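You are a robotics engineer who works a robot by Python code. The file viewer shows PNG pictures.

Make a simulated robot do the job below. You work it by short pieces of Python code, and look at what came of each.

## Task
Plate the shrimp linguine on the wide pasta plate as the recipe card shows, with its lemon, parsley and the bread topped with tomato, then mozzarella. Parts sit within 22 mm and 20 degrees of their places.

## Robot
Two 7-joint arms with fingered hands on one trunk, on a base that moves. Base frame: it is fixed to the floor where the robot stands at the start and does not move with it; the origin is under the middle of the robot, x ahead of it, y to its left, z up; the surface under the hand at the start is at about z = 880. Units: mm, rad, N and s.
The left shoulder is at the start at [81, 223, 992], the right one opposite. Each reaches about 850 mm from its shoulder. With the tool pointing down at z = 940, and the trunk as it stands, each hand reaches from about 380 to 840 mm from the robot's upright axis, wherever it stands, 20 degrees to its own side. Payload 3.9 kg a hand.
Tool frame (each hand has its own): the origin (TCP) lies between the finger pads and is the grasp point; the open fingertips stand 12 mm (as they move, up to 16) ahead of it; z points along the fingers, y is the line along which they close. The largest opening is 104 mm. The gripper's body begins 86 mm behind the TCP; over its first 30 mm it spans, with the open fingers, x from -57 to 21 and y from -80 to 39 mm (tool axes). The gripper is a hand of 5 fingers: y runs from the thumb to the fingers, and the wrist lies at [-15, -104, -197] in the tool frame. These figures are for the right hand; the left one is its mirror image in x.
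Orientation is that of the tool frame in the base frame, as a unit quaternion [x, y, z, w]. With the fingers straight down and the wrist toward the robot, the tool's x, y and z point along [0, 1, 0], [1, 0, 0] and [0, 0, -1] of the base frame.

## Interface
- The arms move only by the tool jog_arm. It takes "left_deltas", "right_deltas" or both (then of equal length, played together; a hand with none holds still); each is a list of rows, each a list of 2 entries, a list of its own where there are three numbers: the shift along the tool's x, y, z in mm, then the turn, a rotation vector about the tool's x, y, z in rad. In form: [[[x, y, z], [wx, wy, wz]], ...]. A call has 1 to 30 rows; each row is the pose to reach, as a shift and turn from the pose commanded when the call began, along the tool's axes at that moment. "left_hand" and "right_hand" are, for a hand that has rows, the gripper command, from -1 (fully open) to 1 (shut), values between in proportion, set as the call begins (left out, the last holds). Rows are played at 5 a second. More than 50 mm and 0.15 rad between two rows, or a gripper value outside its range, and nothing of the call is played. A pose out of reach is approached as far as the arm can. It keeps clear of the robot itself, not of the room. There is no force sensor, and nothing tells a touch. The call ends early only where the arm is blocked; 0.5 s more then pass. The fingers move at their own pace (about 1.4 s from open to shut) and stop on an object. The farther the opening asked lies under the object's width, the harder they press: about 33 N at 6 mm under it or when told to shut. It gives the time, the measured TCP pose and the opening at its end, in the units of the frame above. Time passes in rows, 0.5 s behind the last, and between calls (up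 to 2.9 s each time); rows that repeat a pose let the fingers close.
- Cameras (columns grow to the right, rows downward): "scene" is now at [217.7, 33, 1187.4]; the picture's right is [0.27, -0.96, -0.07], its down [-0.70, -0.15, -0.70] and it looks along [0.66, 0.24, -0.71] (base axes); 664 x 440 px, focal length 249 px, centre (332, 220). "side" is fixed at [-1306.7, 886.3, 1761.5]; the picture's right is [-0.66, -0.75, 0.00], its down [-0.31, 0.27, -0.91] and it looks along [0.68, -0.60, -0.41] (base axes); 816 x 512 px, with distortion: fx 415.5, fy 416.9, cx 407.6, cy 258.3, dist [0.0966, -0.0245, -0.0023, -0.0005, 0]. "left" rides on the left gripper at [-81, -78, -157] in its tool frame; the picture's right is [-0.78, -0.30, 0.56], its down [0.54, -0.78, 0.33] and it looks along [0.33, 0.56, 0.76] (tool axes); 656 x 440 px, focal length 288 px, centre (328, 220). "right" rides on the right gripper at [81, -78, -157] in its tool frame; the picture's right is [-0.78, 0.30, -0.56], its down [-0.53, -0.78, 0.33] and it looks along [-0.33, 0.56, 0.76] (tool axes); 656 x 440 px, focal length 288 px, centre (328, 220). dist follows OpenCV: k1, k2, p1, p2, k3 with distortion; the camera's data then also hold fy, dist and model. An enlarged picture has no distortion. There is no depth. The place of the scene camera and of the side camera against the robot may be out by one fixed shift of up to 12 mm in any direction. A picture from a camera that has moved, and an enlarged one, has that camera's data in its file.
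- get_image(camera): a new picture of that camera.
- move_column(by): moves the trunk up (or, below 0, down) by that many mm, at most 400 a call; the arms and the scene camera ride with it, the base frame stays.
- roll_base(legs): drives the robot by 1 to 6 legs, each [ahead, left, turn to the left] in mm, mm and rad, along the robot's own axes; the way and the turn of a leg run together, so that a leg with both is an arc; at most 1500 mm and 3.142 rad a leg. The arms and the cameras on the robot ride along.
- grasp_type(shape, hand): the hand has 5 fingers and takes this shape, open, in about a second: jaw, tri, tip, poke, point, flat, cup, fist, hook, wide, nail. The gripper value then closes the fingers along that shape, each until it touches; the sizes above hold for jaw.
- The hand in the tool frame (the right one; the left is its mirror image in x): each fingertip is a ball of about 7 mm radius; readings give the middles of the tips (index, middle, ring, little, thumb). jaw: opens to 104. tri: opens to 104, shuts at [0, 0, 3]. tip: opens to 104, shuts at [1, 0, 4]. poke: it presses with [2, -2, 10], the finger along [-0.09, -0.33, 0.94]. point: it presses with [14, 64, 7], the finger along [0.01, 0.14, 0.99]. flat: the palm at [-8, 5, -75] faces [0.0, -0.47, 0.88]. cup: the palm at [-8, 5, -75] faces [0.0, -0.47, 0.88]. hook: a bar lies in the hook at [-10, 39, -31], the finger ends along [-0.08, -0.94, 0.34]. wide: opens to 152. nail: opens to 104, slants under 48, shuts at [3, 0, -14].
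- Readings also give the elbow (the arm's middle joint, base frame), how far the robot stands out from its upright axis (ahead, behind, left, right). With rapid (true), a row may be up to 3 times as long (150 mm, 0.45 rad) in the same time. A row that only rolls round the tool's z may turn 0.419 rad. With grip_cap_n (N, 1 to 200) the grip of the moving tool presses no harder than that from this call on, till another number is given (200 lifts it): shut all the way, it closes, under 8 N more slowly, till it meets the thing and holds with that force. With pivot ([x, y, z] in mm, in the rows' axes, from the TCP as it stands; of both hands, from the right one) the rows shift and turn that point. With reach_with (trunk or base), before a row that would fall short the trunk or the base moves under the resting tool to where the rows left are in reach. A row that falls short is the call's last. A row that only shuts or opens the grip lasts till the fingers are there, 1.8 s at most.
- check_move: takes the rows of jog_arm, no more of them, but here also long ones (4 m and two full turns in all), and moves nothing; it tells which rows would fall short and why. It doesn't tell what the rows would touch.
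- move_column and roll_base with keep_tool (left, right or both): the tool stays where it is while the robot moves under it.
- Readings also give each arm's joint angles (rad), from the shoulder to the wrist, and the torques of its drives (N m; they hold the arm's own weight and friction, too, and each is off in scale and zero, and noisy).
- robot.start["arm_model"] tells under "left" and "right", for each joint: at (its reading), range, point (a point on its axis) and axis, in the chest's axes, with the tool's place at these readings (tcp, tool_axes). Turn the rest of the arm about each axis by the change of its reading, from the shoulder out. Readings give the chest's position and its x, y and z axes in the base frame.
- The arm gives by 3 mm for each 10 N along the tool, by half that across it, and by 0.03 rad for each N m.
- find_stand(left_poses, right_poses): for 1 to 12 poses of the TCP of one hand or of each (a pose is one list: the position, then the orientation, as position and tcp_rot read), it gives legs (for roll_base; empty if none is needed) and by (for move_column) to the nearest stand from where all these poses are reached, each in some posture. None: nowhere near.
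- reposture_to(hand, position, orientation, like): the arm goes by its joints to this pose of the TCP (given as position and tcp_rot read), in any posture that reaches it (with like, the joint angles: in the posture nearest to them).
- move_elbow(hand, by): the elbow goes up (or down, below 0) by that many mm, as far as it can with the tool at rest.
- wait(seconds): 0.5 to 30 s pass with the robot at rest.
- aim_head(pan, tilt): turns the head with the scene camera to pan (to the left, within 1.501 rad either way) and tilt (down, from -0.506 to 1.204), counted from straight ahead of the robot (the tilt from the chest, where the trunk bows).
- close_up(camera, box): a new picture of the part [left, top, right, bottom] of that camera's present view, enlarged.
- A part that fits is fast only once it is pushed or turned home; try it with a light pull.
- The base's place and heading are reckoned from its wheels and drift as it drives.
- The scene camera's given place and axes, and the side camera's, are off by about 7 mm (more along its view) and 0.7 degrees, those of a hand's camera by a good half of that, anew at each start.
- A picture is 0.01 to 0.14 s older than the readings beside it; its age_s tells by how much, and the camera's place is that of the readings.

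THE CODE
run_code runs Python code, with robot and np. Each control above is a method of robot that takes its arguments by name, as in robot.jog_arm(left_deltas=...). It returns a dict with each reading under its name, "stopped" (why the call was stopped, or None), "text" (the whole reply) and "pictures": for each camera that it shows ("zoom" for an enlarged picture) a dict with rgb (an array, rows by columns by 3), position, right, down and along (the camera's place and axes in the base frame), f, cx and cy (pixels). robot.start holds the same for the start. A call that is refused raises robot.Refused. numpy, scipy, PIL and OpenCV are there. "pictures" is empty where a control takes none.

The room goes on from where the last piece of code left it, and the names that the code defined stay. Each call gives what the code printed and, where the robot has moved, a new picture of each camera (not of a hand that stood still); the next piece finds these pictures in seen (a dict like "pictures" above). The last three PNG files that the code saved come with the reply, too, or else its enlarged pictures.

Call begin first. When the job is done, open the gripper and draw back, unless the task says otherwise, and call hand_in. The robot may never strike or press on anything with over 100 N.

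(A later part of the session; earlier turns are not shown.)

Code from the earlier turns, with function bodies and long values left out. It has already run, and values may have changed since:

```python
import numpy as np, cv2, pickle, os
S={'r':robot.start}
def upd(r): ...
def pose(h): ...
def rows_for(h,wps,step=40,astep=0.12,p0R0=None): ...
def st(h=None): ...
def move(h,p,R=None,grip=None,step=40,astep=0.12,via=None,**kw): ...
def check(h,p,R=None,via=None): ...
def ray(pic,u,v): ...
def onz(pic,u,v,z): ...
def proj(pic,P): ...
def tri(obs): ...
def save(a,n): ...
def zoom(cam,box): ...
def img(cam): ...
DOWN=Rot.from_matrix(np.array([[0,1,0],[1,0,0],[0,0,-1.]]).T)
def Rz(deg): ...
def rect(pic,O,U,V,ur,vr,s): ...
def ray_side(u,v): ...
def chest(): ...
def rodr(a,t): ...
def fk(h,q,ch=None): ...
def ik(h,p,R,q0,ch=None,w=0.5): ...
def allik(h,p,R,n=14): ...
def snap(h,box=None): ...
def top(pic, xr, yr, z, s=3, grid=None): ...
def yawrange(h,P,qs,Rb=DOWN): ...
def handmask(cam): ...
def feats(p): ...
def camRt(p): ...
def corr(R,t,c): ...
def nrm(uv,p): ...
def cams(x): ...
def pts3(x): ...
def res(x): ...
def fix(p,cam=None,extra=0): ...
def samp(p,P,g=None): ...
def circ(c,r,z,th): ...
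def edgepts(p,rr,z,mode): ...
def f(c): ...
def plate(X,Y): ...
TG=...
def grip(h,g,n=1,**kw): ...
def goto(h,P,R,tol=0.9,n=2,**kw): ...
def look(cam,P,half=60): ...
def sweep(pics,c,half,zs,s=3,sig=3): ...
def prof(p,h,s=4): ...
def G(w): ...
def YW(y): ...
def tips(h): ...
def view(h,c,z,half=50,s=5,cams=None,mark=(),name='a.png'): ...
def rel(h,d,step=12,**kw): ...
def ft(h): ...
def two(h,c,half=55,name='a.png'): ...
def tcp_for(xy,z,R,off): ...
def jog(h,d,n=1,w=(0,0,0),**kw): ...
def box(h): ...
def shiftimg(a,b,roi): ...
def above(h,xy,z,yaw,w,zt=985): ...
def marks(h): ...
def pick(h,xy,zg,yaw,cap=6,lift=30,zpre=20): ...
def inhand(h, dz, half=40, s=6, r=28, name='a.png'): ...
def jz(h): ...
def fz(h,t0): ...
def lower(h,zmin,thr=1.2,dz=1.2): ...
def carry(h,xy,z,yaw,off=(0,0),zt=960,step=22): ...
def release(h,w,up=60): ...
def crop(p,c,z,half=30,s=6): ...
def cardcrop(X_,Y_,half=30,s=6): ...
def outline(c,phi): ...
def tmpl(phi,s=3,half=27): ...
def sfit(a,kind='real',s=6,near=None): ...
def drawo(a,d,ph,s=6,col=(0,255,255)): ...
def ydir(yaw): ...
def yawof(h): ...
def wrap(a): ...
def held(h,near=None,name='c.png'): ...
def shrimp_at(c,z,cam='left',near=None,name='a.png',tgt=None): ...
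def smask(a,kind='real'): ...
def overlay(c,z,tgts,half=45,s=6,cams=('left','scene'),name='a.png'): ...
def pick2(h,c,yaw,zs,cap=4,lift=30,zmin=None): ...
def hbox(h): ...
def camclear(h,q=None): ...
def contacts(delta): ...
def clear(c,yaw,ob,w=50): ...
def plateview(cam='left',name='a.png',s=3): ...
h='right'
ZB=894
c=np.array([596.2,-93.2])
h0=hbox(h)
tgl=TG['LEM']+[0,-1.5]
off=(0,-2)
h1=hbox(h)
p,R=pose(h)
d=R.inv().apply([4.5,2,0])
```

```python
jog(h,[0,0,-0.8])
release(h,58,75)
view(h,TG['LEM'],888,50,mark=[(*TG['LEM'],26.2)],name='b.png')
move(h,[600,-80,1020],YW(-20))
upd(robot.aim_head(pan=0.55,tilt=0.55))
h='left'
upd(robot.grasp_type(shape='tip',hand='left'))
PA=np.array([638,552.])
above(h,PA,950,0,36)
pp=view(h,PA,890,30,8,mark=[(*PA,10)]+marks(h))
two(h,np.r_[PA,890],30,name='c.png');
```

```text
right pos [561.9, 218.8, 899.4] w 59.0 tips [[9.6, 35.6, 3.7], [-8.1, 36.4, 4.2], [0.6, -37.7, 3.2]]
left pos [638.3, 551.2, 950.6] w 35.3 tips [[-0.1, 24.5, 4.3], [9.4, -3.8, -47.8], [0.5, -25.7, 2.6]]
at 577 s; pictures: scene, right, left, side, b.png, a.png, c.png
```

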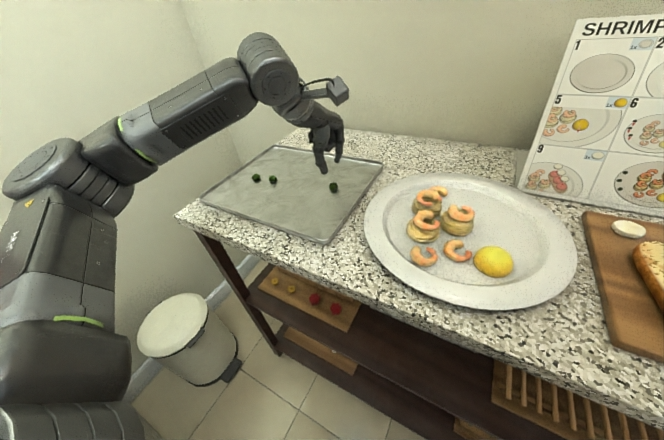

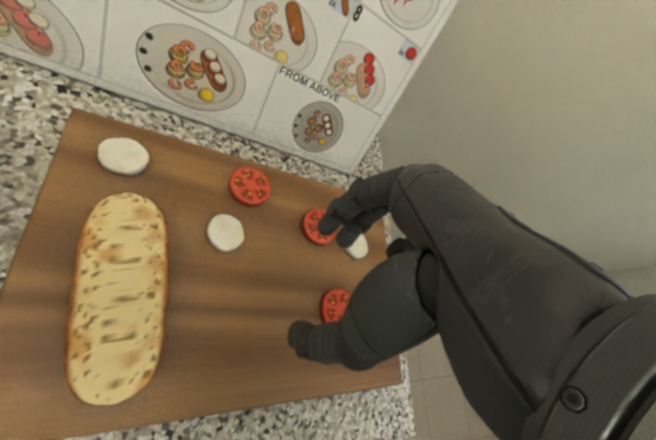

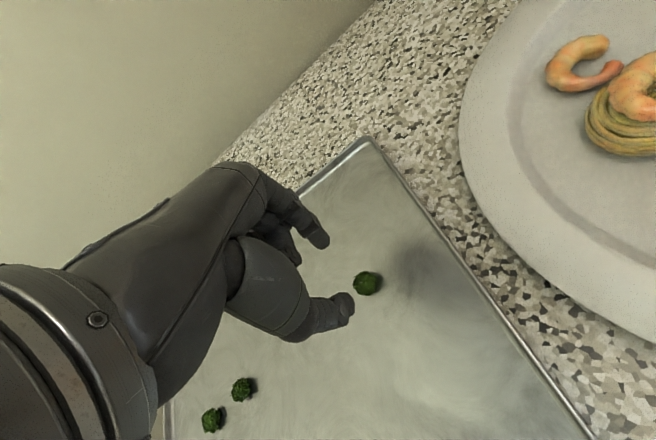

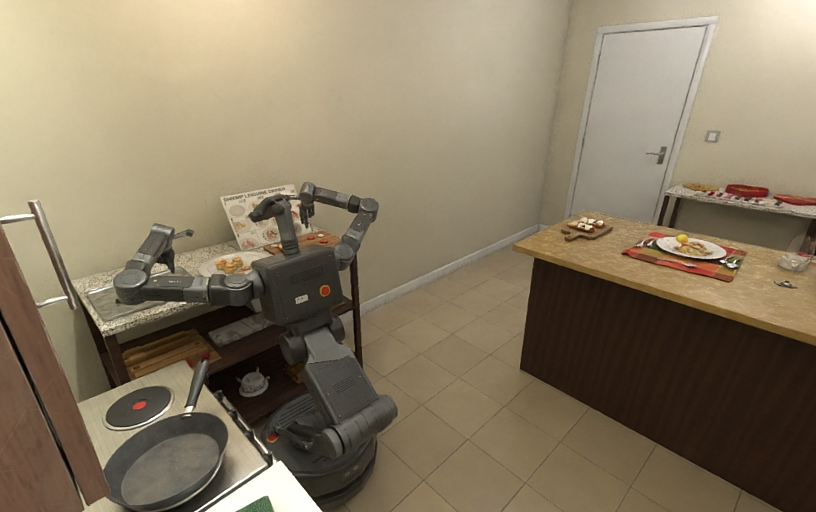

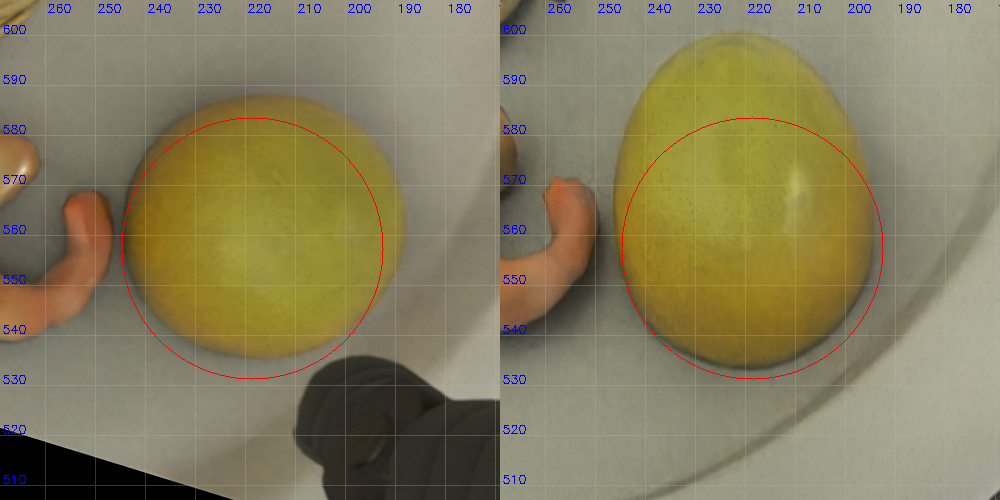

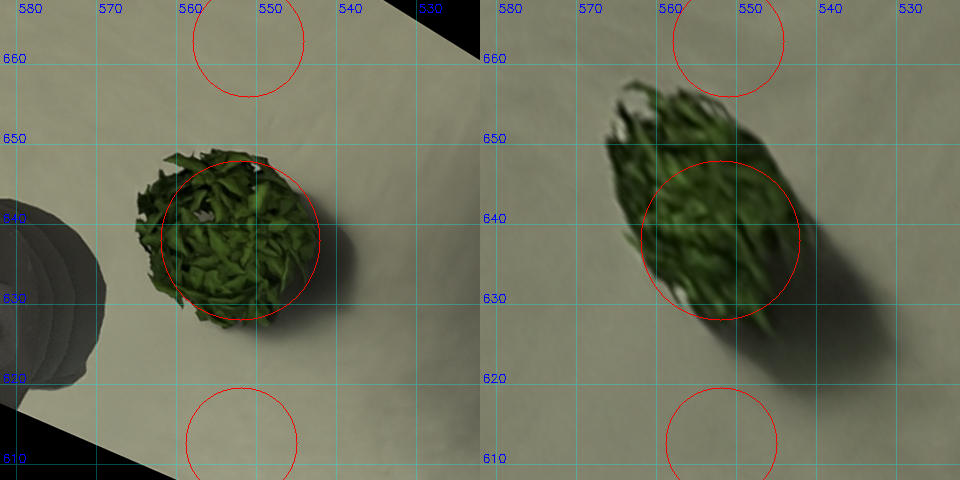

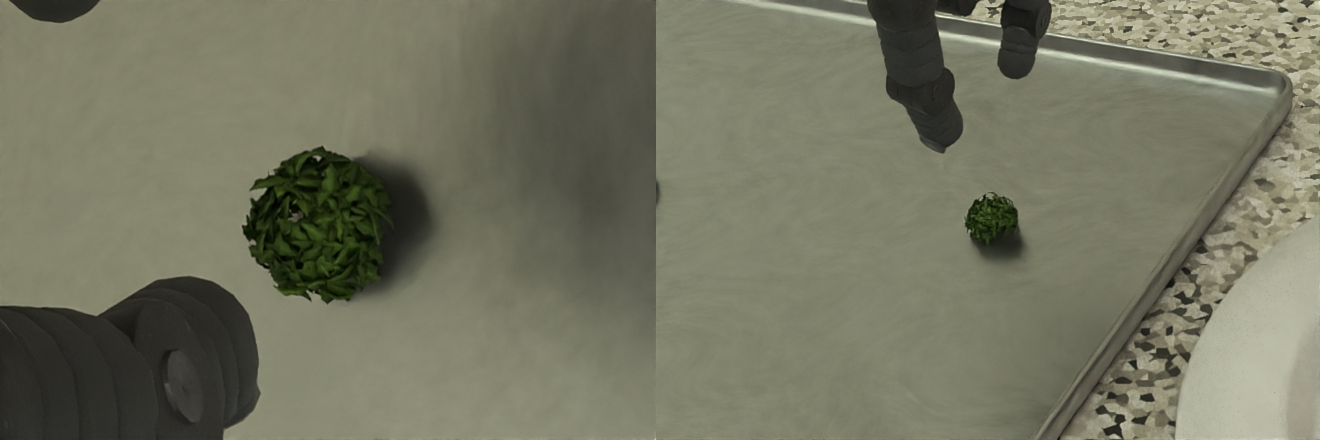

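```python
PA=np.array([637.8,553.2])
pick2(h,PA,0,882.5,cap=2.5,lift=24)
inhand(h,-4,30,8,r=10)
```

```text
left pos [637.8, 554.9, 898.7] w 35.3 tips [[-0.1, 24.5, 4.3], [9.4, -3.8, -47.8], [0.5, -25.7, 2.6]]
lower [(896.3, 897.5, -0.2), (895.1, 897.2, -0.1), (893.9, 895.8, 2.0)]
left pos [637.9, 554.2, 896.1] w 16.1 tips [[0.3, 15.2, 4.2], [9.1, -3.0, -51.4], [0.0, -19.4, 3.0]]
left pos [639.6, 552.3, 920.1] w 16.0 tips [[0.4, 15.7, 5.2], [9.0, -2.8, -51.8], [0.0, -19.4, 3.0]]
at 586 s; pictures: scene, left, side, b.png, a.png
```

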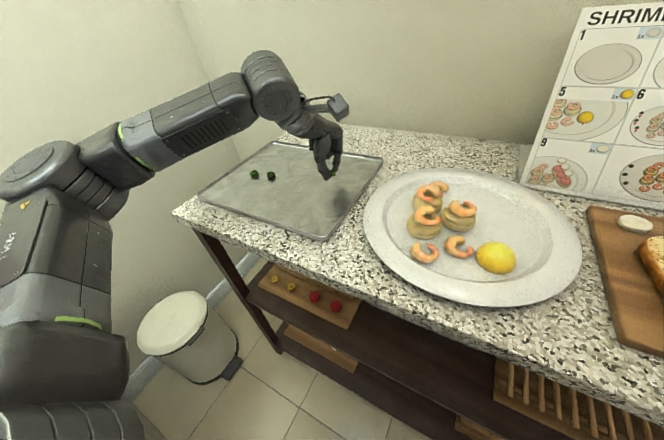

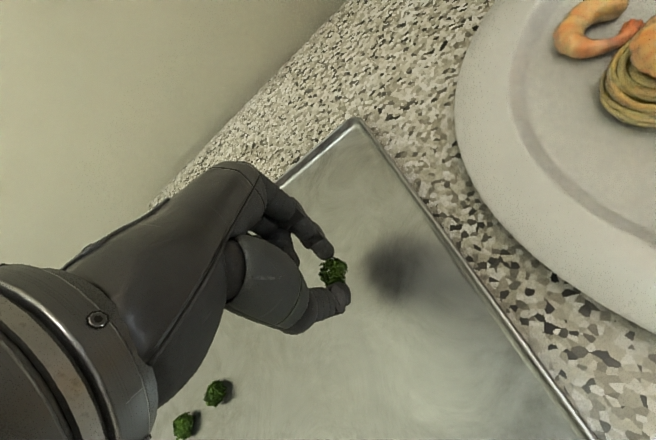

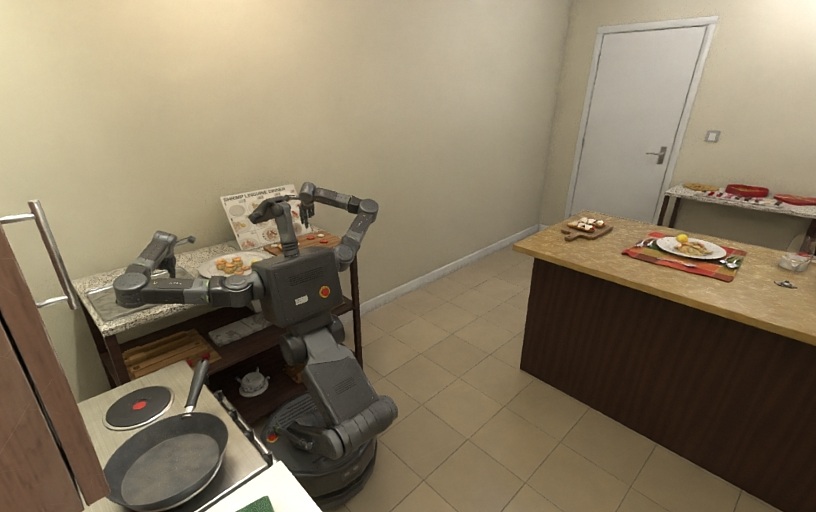

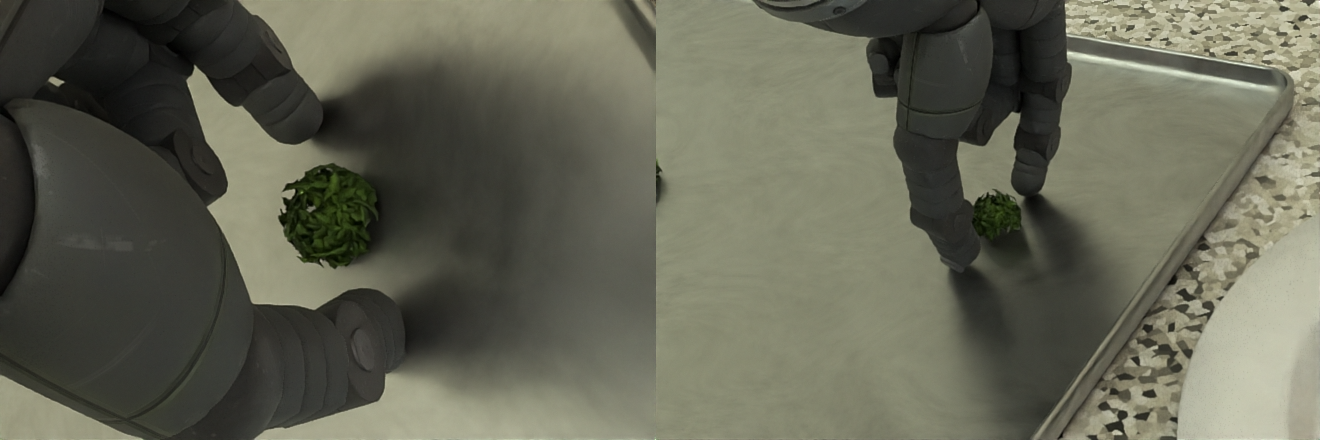

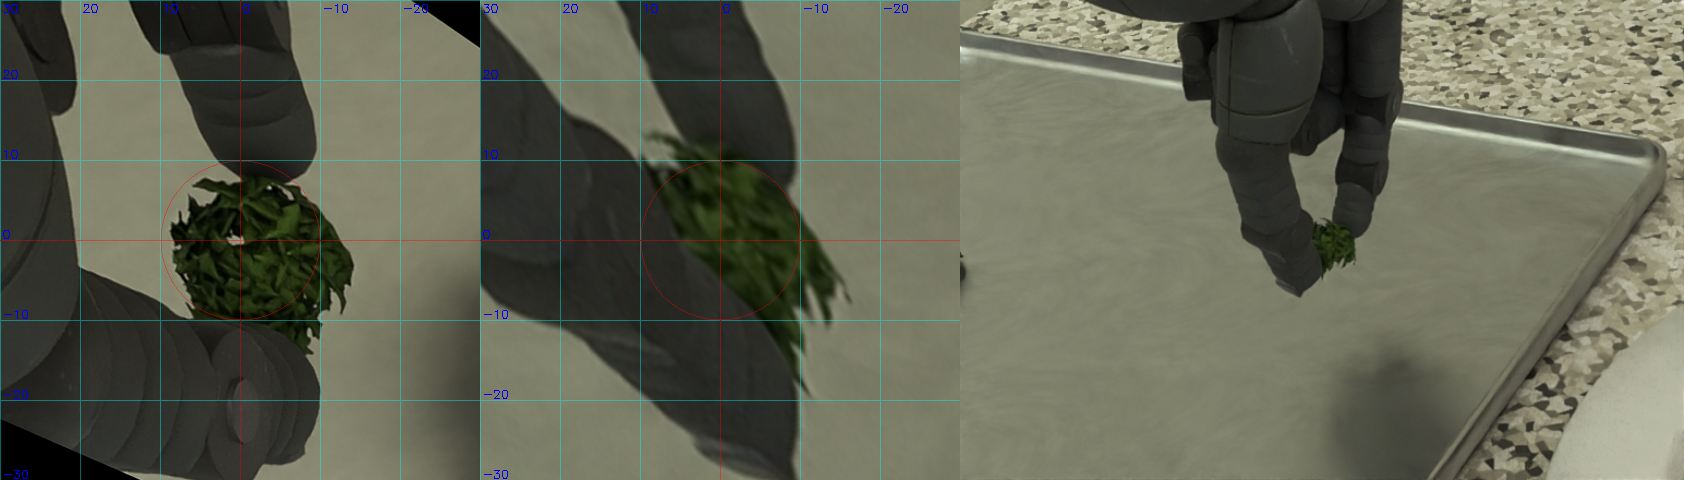

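```python
off=(-1,-2)
h0=hbox(h)
carry(h,TG['P1'],917,-7,off,zt=945)
h1=hbox(h);save(np.hstack([h0,h1]),'c.png')
lower(h,905,thr=0.8,dz=1.0)
two(h,np.r_[TG['P1'],903],35,name='b.png');
```

```text
left pos [644.2, 430.1, 916.9] w 16.0 tips [[0.4, 15.7, 5.2], [9.0, -2.8, -51.8], [0.0, -19.4, 3.0]]
lower [(914.9, 914.1, 0.1), (913.9, 913.2, 0.6), (912.9, 912.0, 0.5), (911.9, 910.0, 0.7), (910.9, 910.0, 1.0)]
at 593 s; pictures: scene, left, side, c.png, b.png
```

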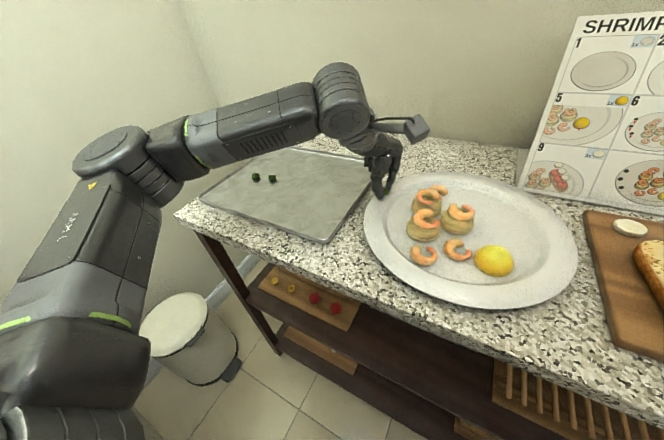

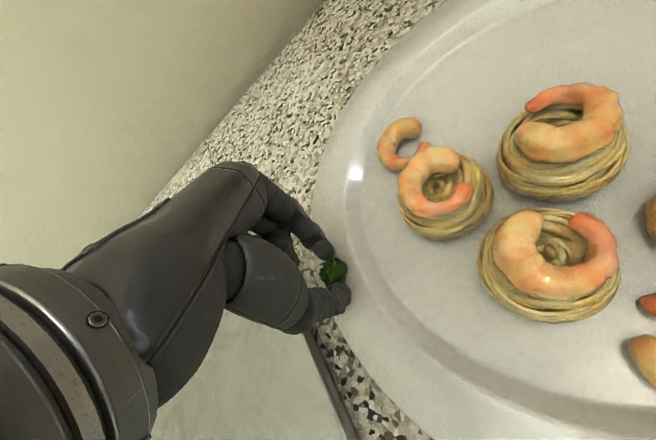

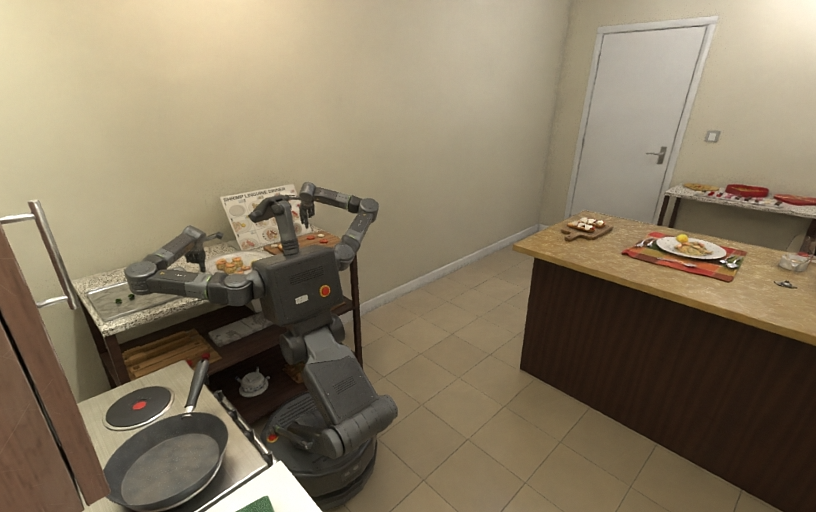

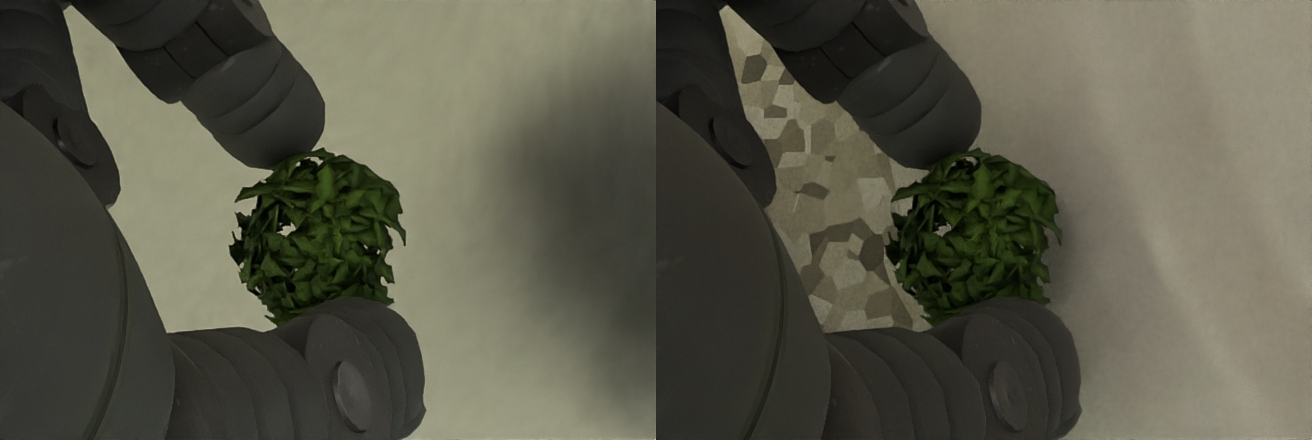

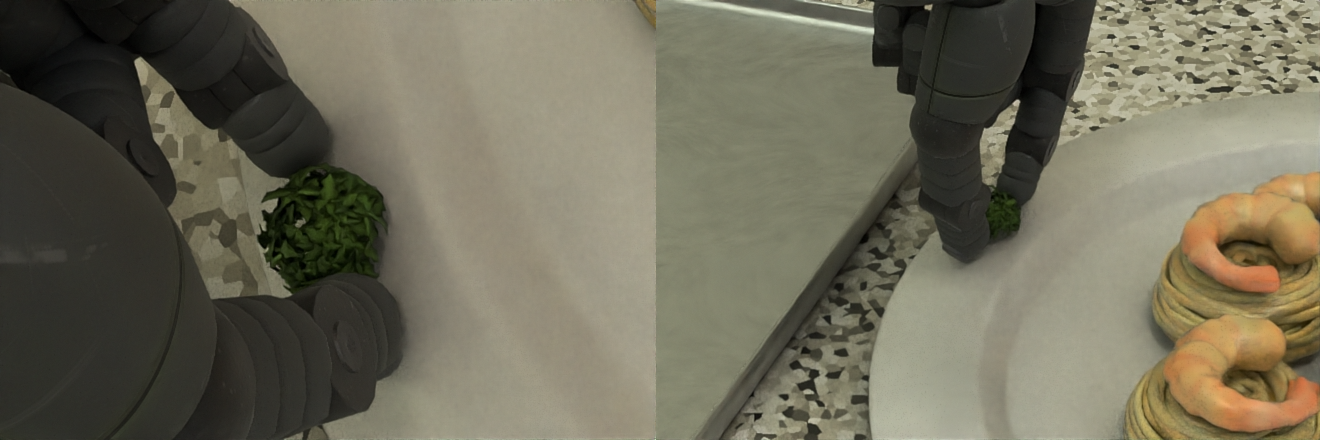

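```python
t0=np.array(S['r'][h+'_joint torques'])
for i in range(4):
    jog(h,[0,0,0.7]);F=fz(h,t0);print(pose(h)[0],round(F,2))
    if F>0.6: break
jog(h,[0,0,-0.4])
release(h,32,50);upd(robot.wait(seconds=1))
view(h,TG['P1'],904,30,8,mark=[(*TG['P1'],10)]);
```

```text
[645.6 430.4 909.9] 0.41
[645.6 430.1 909.8] 3.19
left pos [646.0, 431.5, 909.6] w 33.0 tips [[-0.1, 20.6, 2.9], [8.5, -4.1, -52.1], [0.7, -21.0, 2.1]]
at 600 s; pictures: scene, left, side, a.png
```

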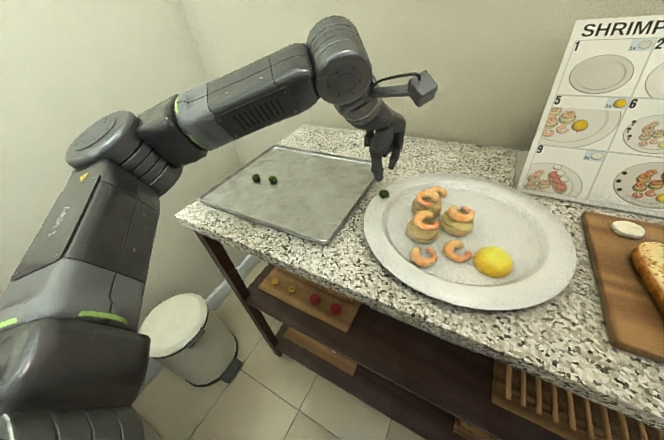

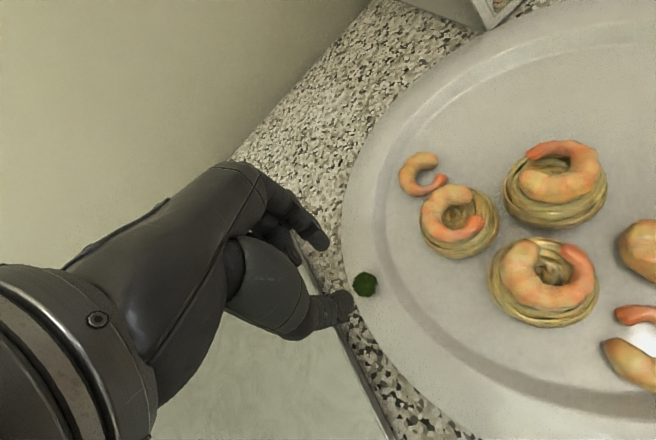

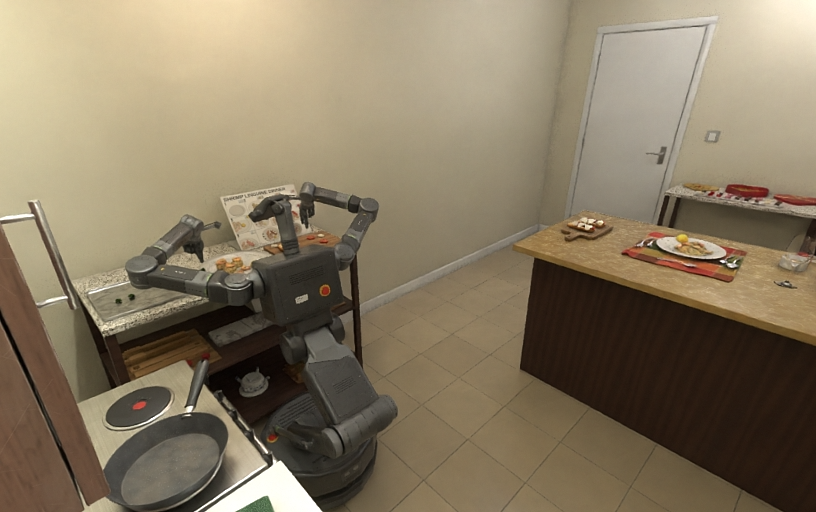

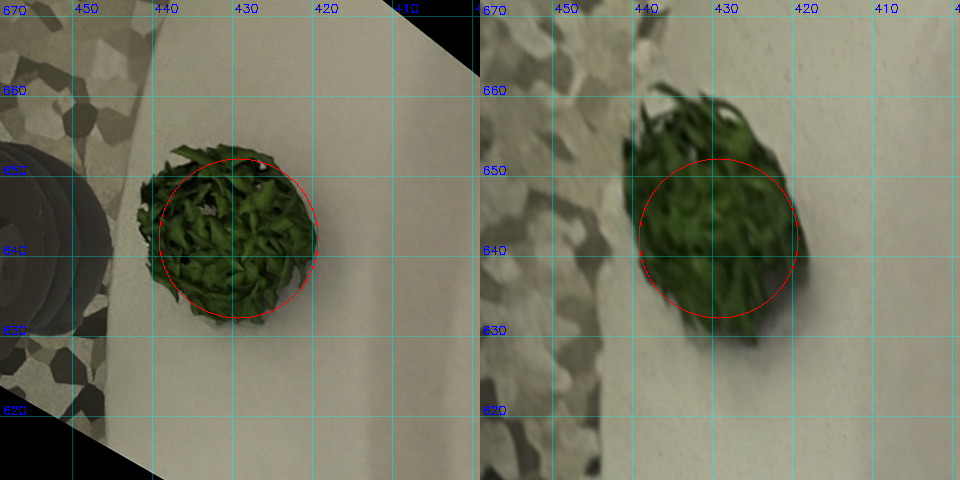

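```python
def green(c,z,cam='left',half=22):
    pic=look(cam,(*c,z),30);a=crop(pic,c,z,half,6).astype(float)
    m=((a[...,1]>1.15*a[...,0])&(a[...,1]>1.5*a[...,2])).astype(np.uint8)
    m=cv2.morphologyEx(m,cv2.MORPH_CLOSE,np.ones((11,11)));m=cv2.morphologyEx(m,cv2.MORPH_OPEN,np.ones((7,7)))
    n,lab,stt,cen=cv2.connectedComponentsWithStats(m);k=1+np.argmax(stt[1:,4])
    P=np.array([c[0]+half-cen[k,1]/6,c[1]+half-cen[k,0]/6]);print('parsley',P,'dia',round(2*np.sqrt(stt[k,4]/np.pi)/6,1));return P
PB=np.array([606,715.])
above(h,PB,950,0,36,zt=960)
PB=green(PB,891.5)
view(h,PB,891.5,30,8,mark=[(*PB,10)]+marks(h),name='c.png')
pick2(h,PB,0,882.5,cap=2.5,lift=24)
inhand(h,-4,30,8,r=10)
```

```text
left pos [606.4, 714.9, 950.8] w 35.2 tips [[-0.7, 25.3, 3.9], [8.0, -3.7, -48.9], [0.3, -25.5, 2.1]]
parsley [606.12 714.95] dia 20.9
left pos [606.7, 714.7, 900.2] w 35.2 tips [[-0.7, 25.3, 3.9], [8.0, -3.7, -48.9], [0.3, -25.5, 2.1]]
lower [(897.8, 899.2, 0.2), (896.6, 896.5, -0.0), (895.4, 895.7, 1.4)]
left pos [605.6, 714.6, 896.2] w 18.2 tips [[-0.1, 15.7, 4.3], [8.2, -3.7, -51.0], [0.5, -17.6, 3.0]]
left pos [608.0, 715.6, 920.5] w 18.2 tips [[-0.1, 15.7, 4.3], [8.2, -3.7, -51.0], [0.5, -17.6, 3.0]]
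at 612 s; pictures: scene, left, side, c.png, b.png, a.png
```

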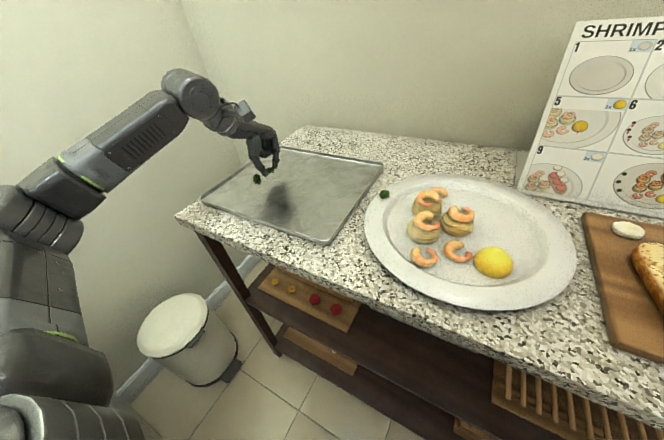

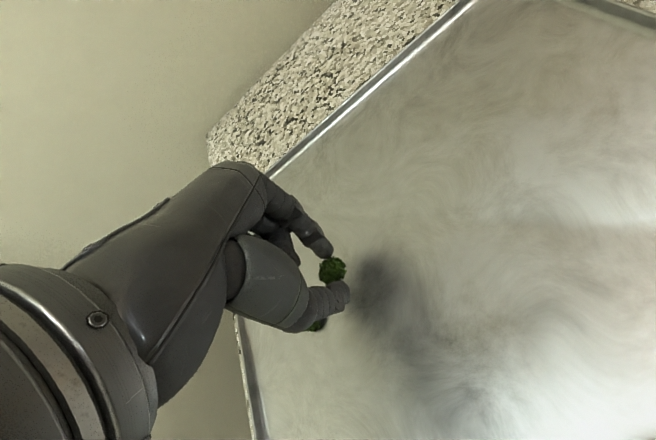

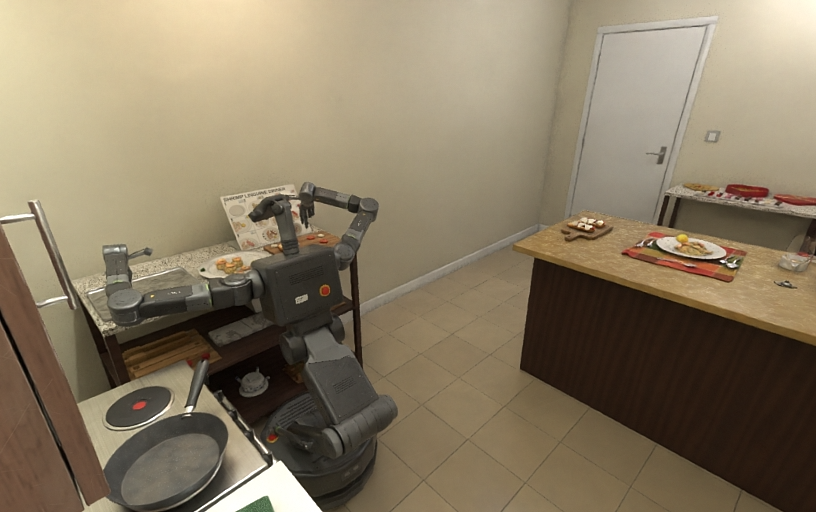

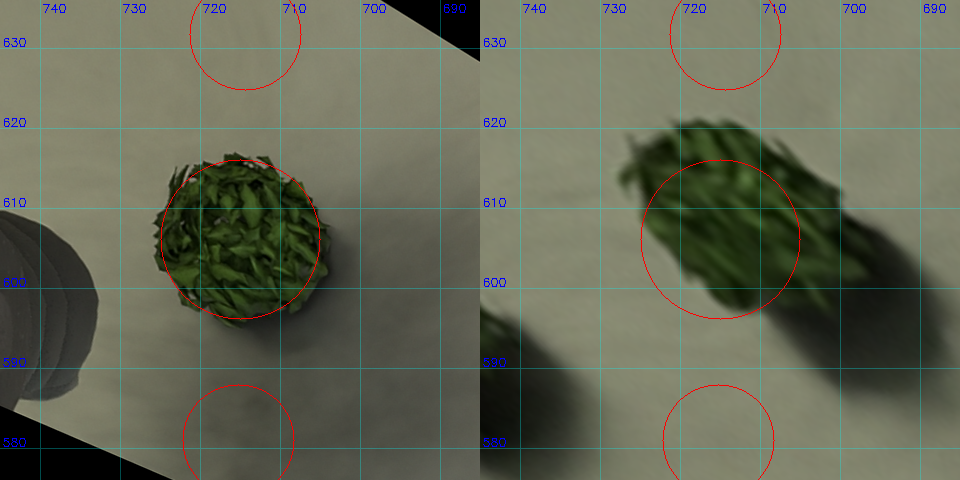

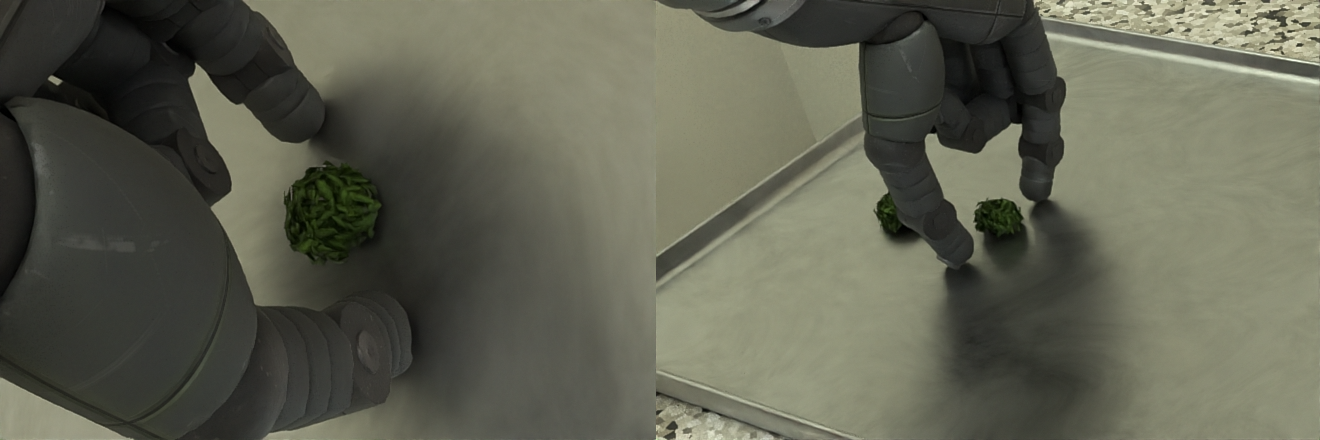

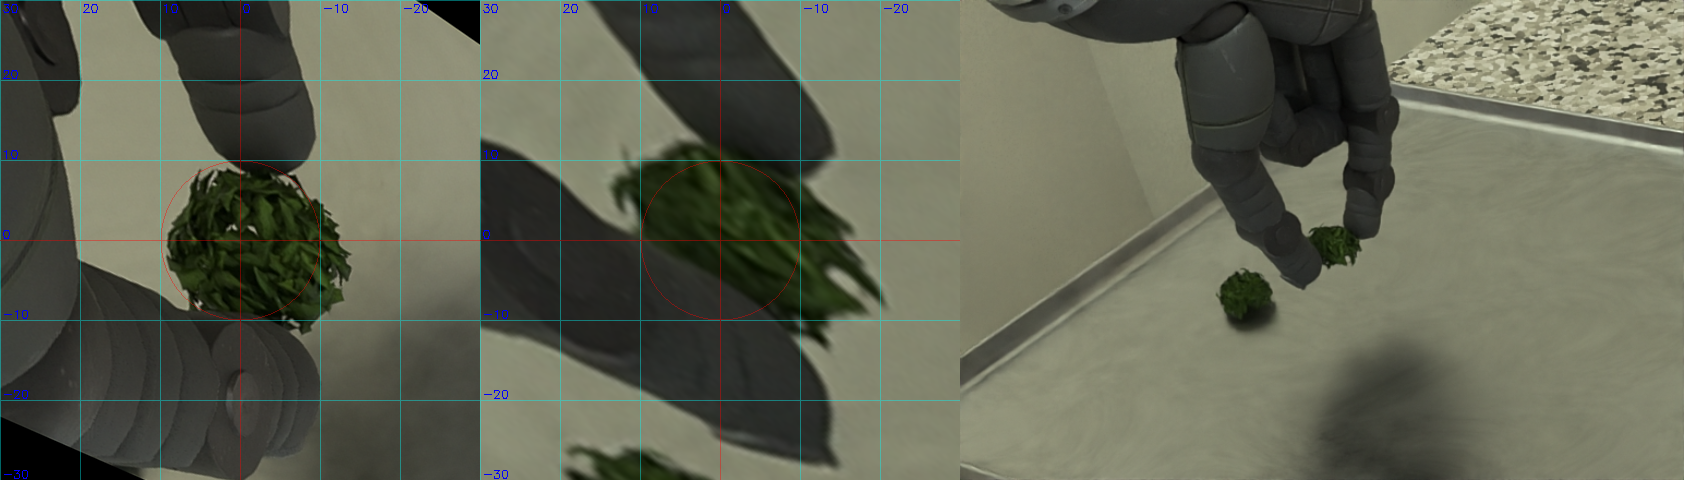

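```python
off=(-0.5,-1)
carry(h,TG['P2'],915,15,off,zt=945)
lower(h,907,thr=1.1,dz=0.8)
two(h,np.r_[TG['P2'],903],35,name='b.png')
jog(h,[0,0,-0.4])
release(h,32,50);upd(robot.wait(seconds=1))
green(TG['P2'],905);print(TG['P2'])
PD=np.array([593,760.])
above(h,PD,950,0,36,zt=960)
PD=green(PD,891.5)
view(h,PD,891.5,30,8,mark=[(*PD,10)]+marks(h),name='c.png');
```

```text
left pos [580.0, 424.5, 915.9] w 18.2 tips [[-0.1, 15.7, 4.3], [8.2, -3.7, -51.0], [0.5, -17.6, 3.0]]
lower [(914.3, 914.6, 0.6), (913.5, 914.0, 0.1), (912.7, 912.2, 0.1), (911.9, 911.0, 0.6), (911.1, 911.0, 0.3), (910.3, 911.0, 0.9), (909.5, 910.9, 1.9)]
left pos [580.3, 425.0, 910.3] w 32.6 tips [[-0.9, 23.9, 3.9], [9.4, -4.6, -47.9], [-0.1, -24.8, 2.7]]
parsley [579.92 425.22] dia 20.9
[578.76 425.01]
left pos [592.4, 759.5, 951.0] w 35.4 tips [[0.0, 25.3, 4.2], [9.0, -3.7, -47.5], [0.0, -26.2, 3.7]]
parsley [592.65 760.14] dia 21.5
at 633 s; pictures: scene, left, side, b.png, c.png
```

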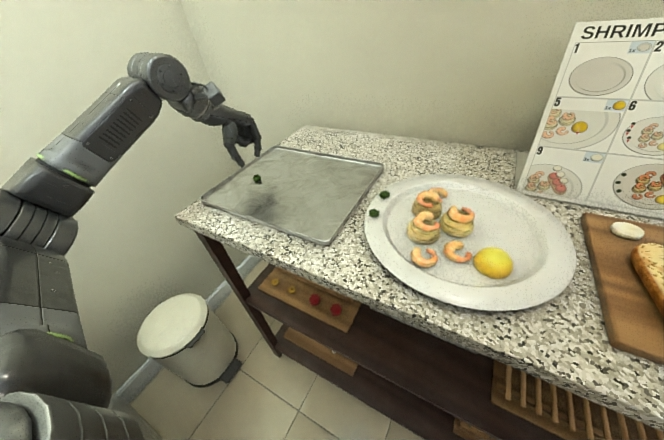

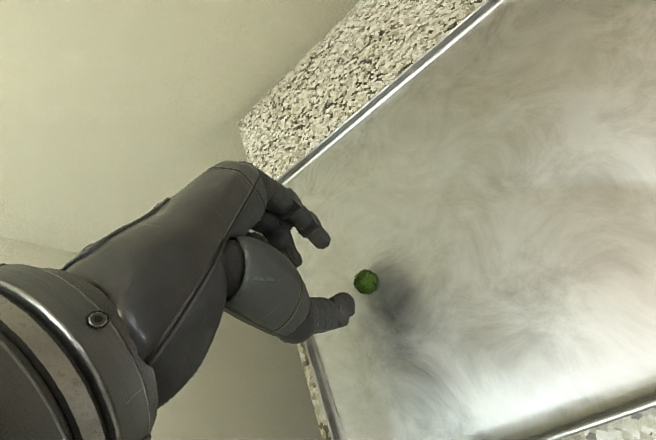

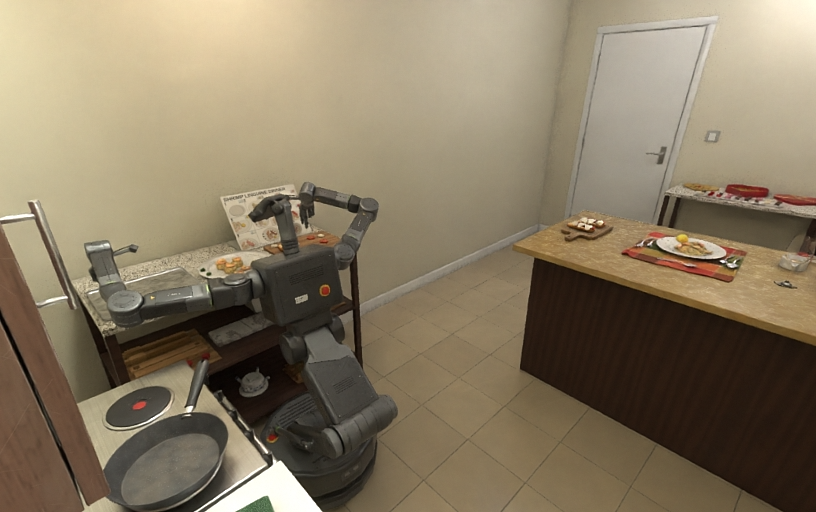

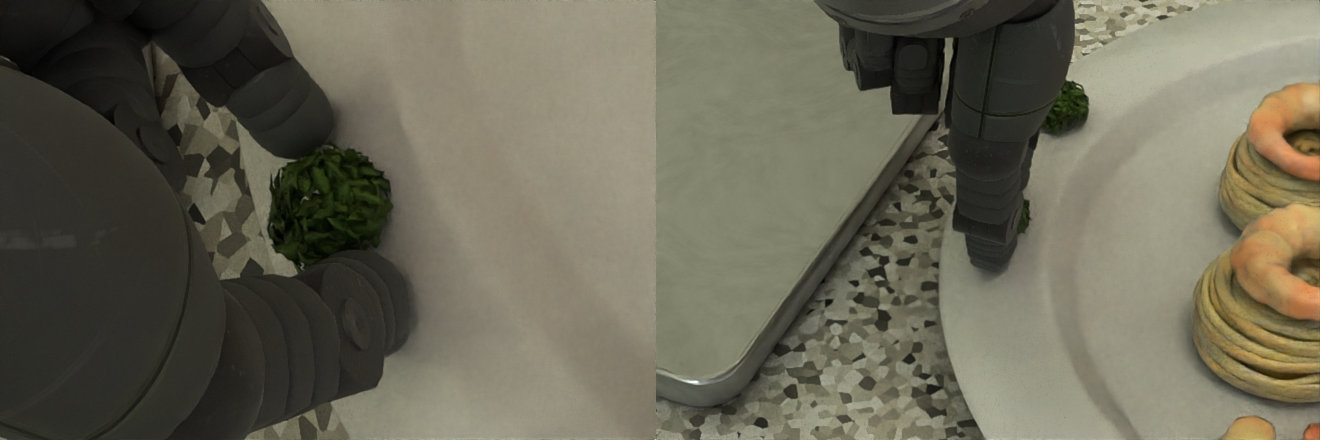

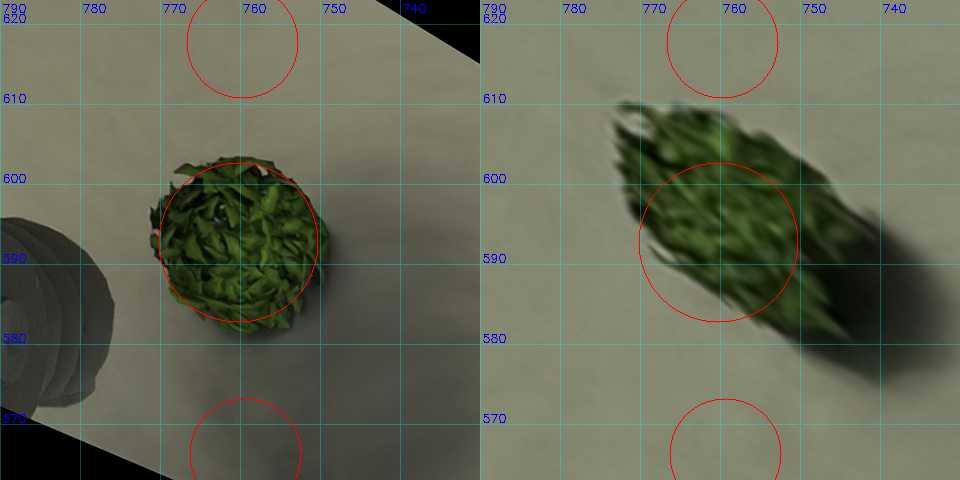

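```python
pick2(h,PD,0,882.5,cap=2.5,lift=24)
inhand(h,-4,30,8,r=10)
assert 12<S['r']['left_grip_width']<22
```

```text
left pos [593.3, 762.2, 900.1] w 35.4 tips [[0.0, 25.3, 4.2], [9.0, -3.7, -47.5], [0.0, -26.2, 3.7]]
lower [(897.7, 898.9, -0.0), (896.5, 898.4, -0.1), (895.3, 896.2, 2.8)]
left pos [590.5, 761.9, 896.6] w 18.4 tips [[-0.4, 14.0, 4.3], [9.2, -3.4, -52.2], [0.6, -19.7, 2.6]]
left pos [592.2, 761.0, 920.7] w 18.4 tips [[-0.4, 14.0, 4.3], [9.2, -3.4, -52.2], [0.6, -19.7, 2.6]]
at 642 s; pictures: scene, left, side, b.png, a.png
```

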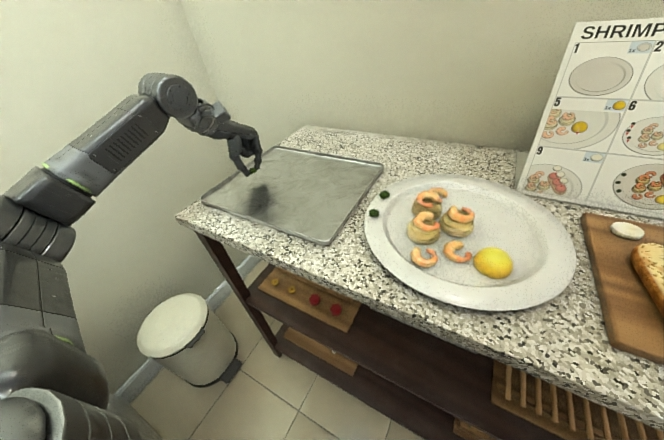

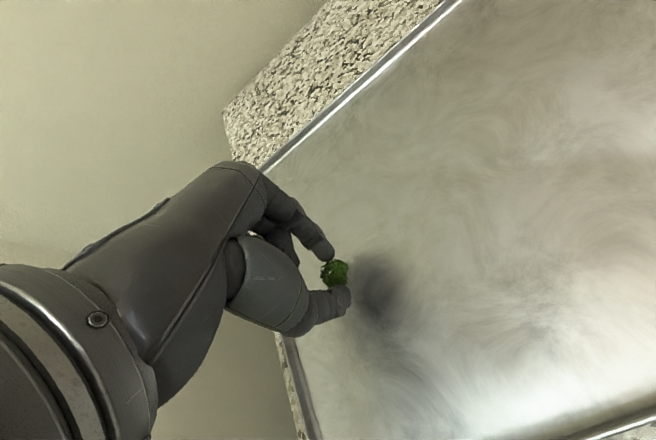

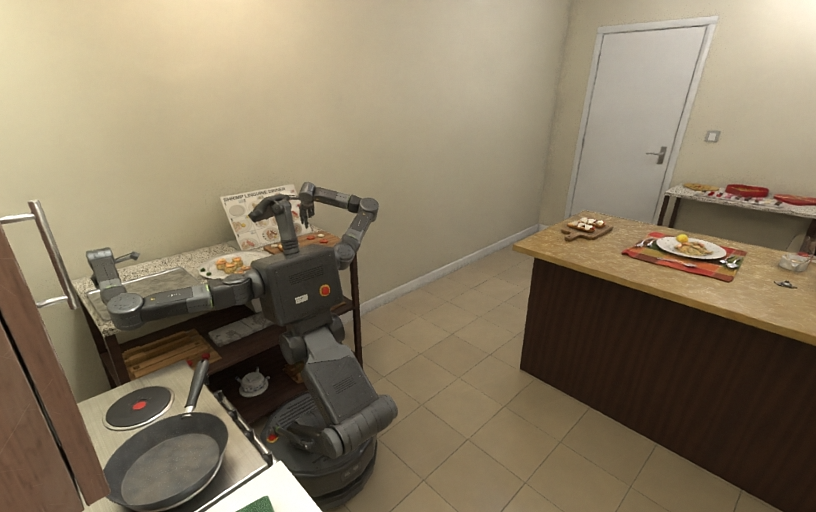

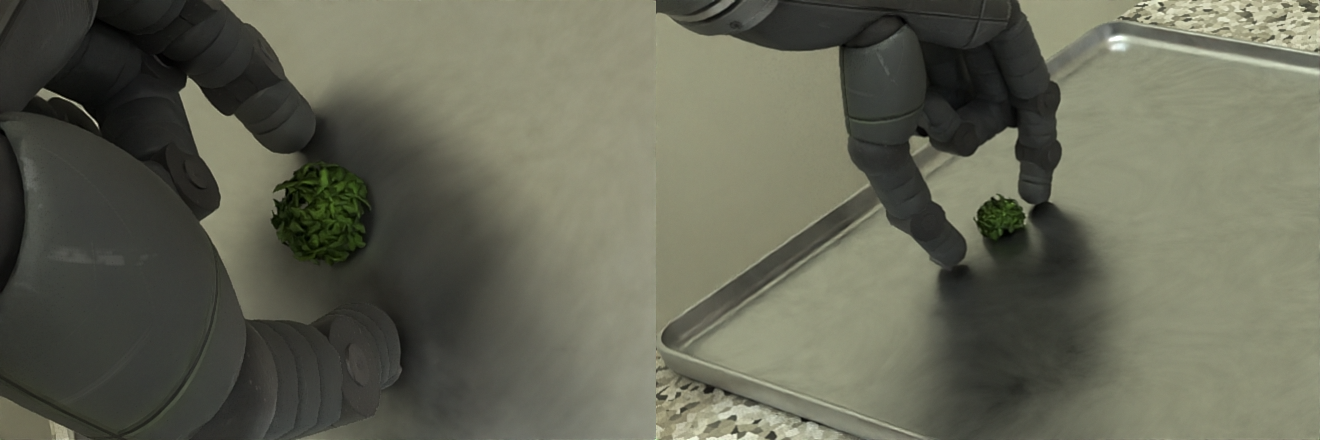

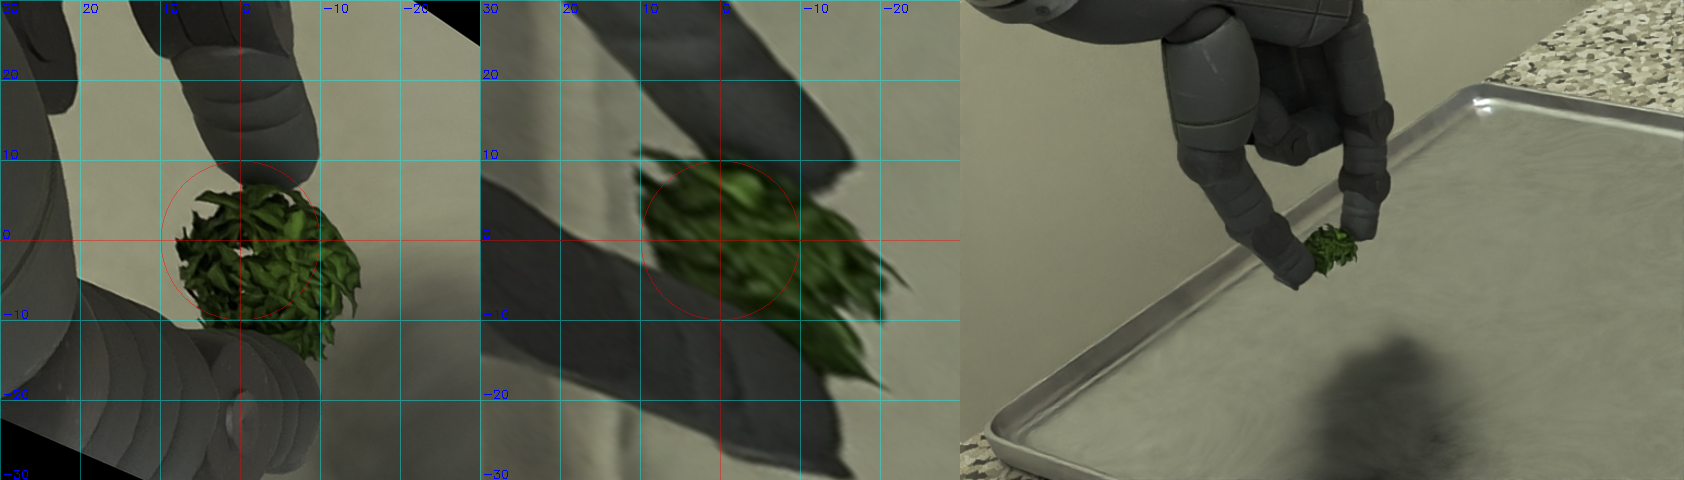

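```python
off=(-1.5,-2.5)
carry(h,TG['P3'],915,20,off,zt=945)
lower(h,907,thr=1.1,dz=0.8)
two(h,np.r_[TG['P3'],903],35,name='b.png')
jog(h,[0,0,-0.4])
release(h,32,50);upd(robot.wait(seconds=1))
green(TG['P3'],905);print(TG['P3'])
move(h,[600,640,1020],DOWN,via=[((540,420,1000),YW(10))])
upd(robot.aim_head(pan=-0.2,tilt=0.6))
h='right'
move(h,[640,-60,1030],YW(0));upd(robot.wait(seconds=0.5))
pb=look(h,(605,25,915),100)
save(top(pb,(505,705),(-50,100),915.5,4.5,10),'a.png')
```

```text
left pos [524.5, 397.0, 914.8] w 20.7 tips [[-0.3, 13.4, 3.7], [9.2, -3.4, -52.2], [0.6, -19.7, 2.6]]
lower [(913.2, 911.9, -0.1), (912.4, 912.0, 0.0), (911.6, 911.0, -0.1), (910.8, 911.0, 0.0), (910.0, 910.6, 2.1)]
left pos [525.2, 396.6, 910.4] w 32.0 tips [[-1.8, 20.5, 3.3], [8.7, -4.4, -50.5], [-0.5, -23.2, 3.3]]
parsley [520.77 394.19] dia 21.2
[523.27 393.75]
at 663 s; pictures: scene, right, left, side, b.png, a.png
```

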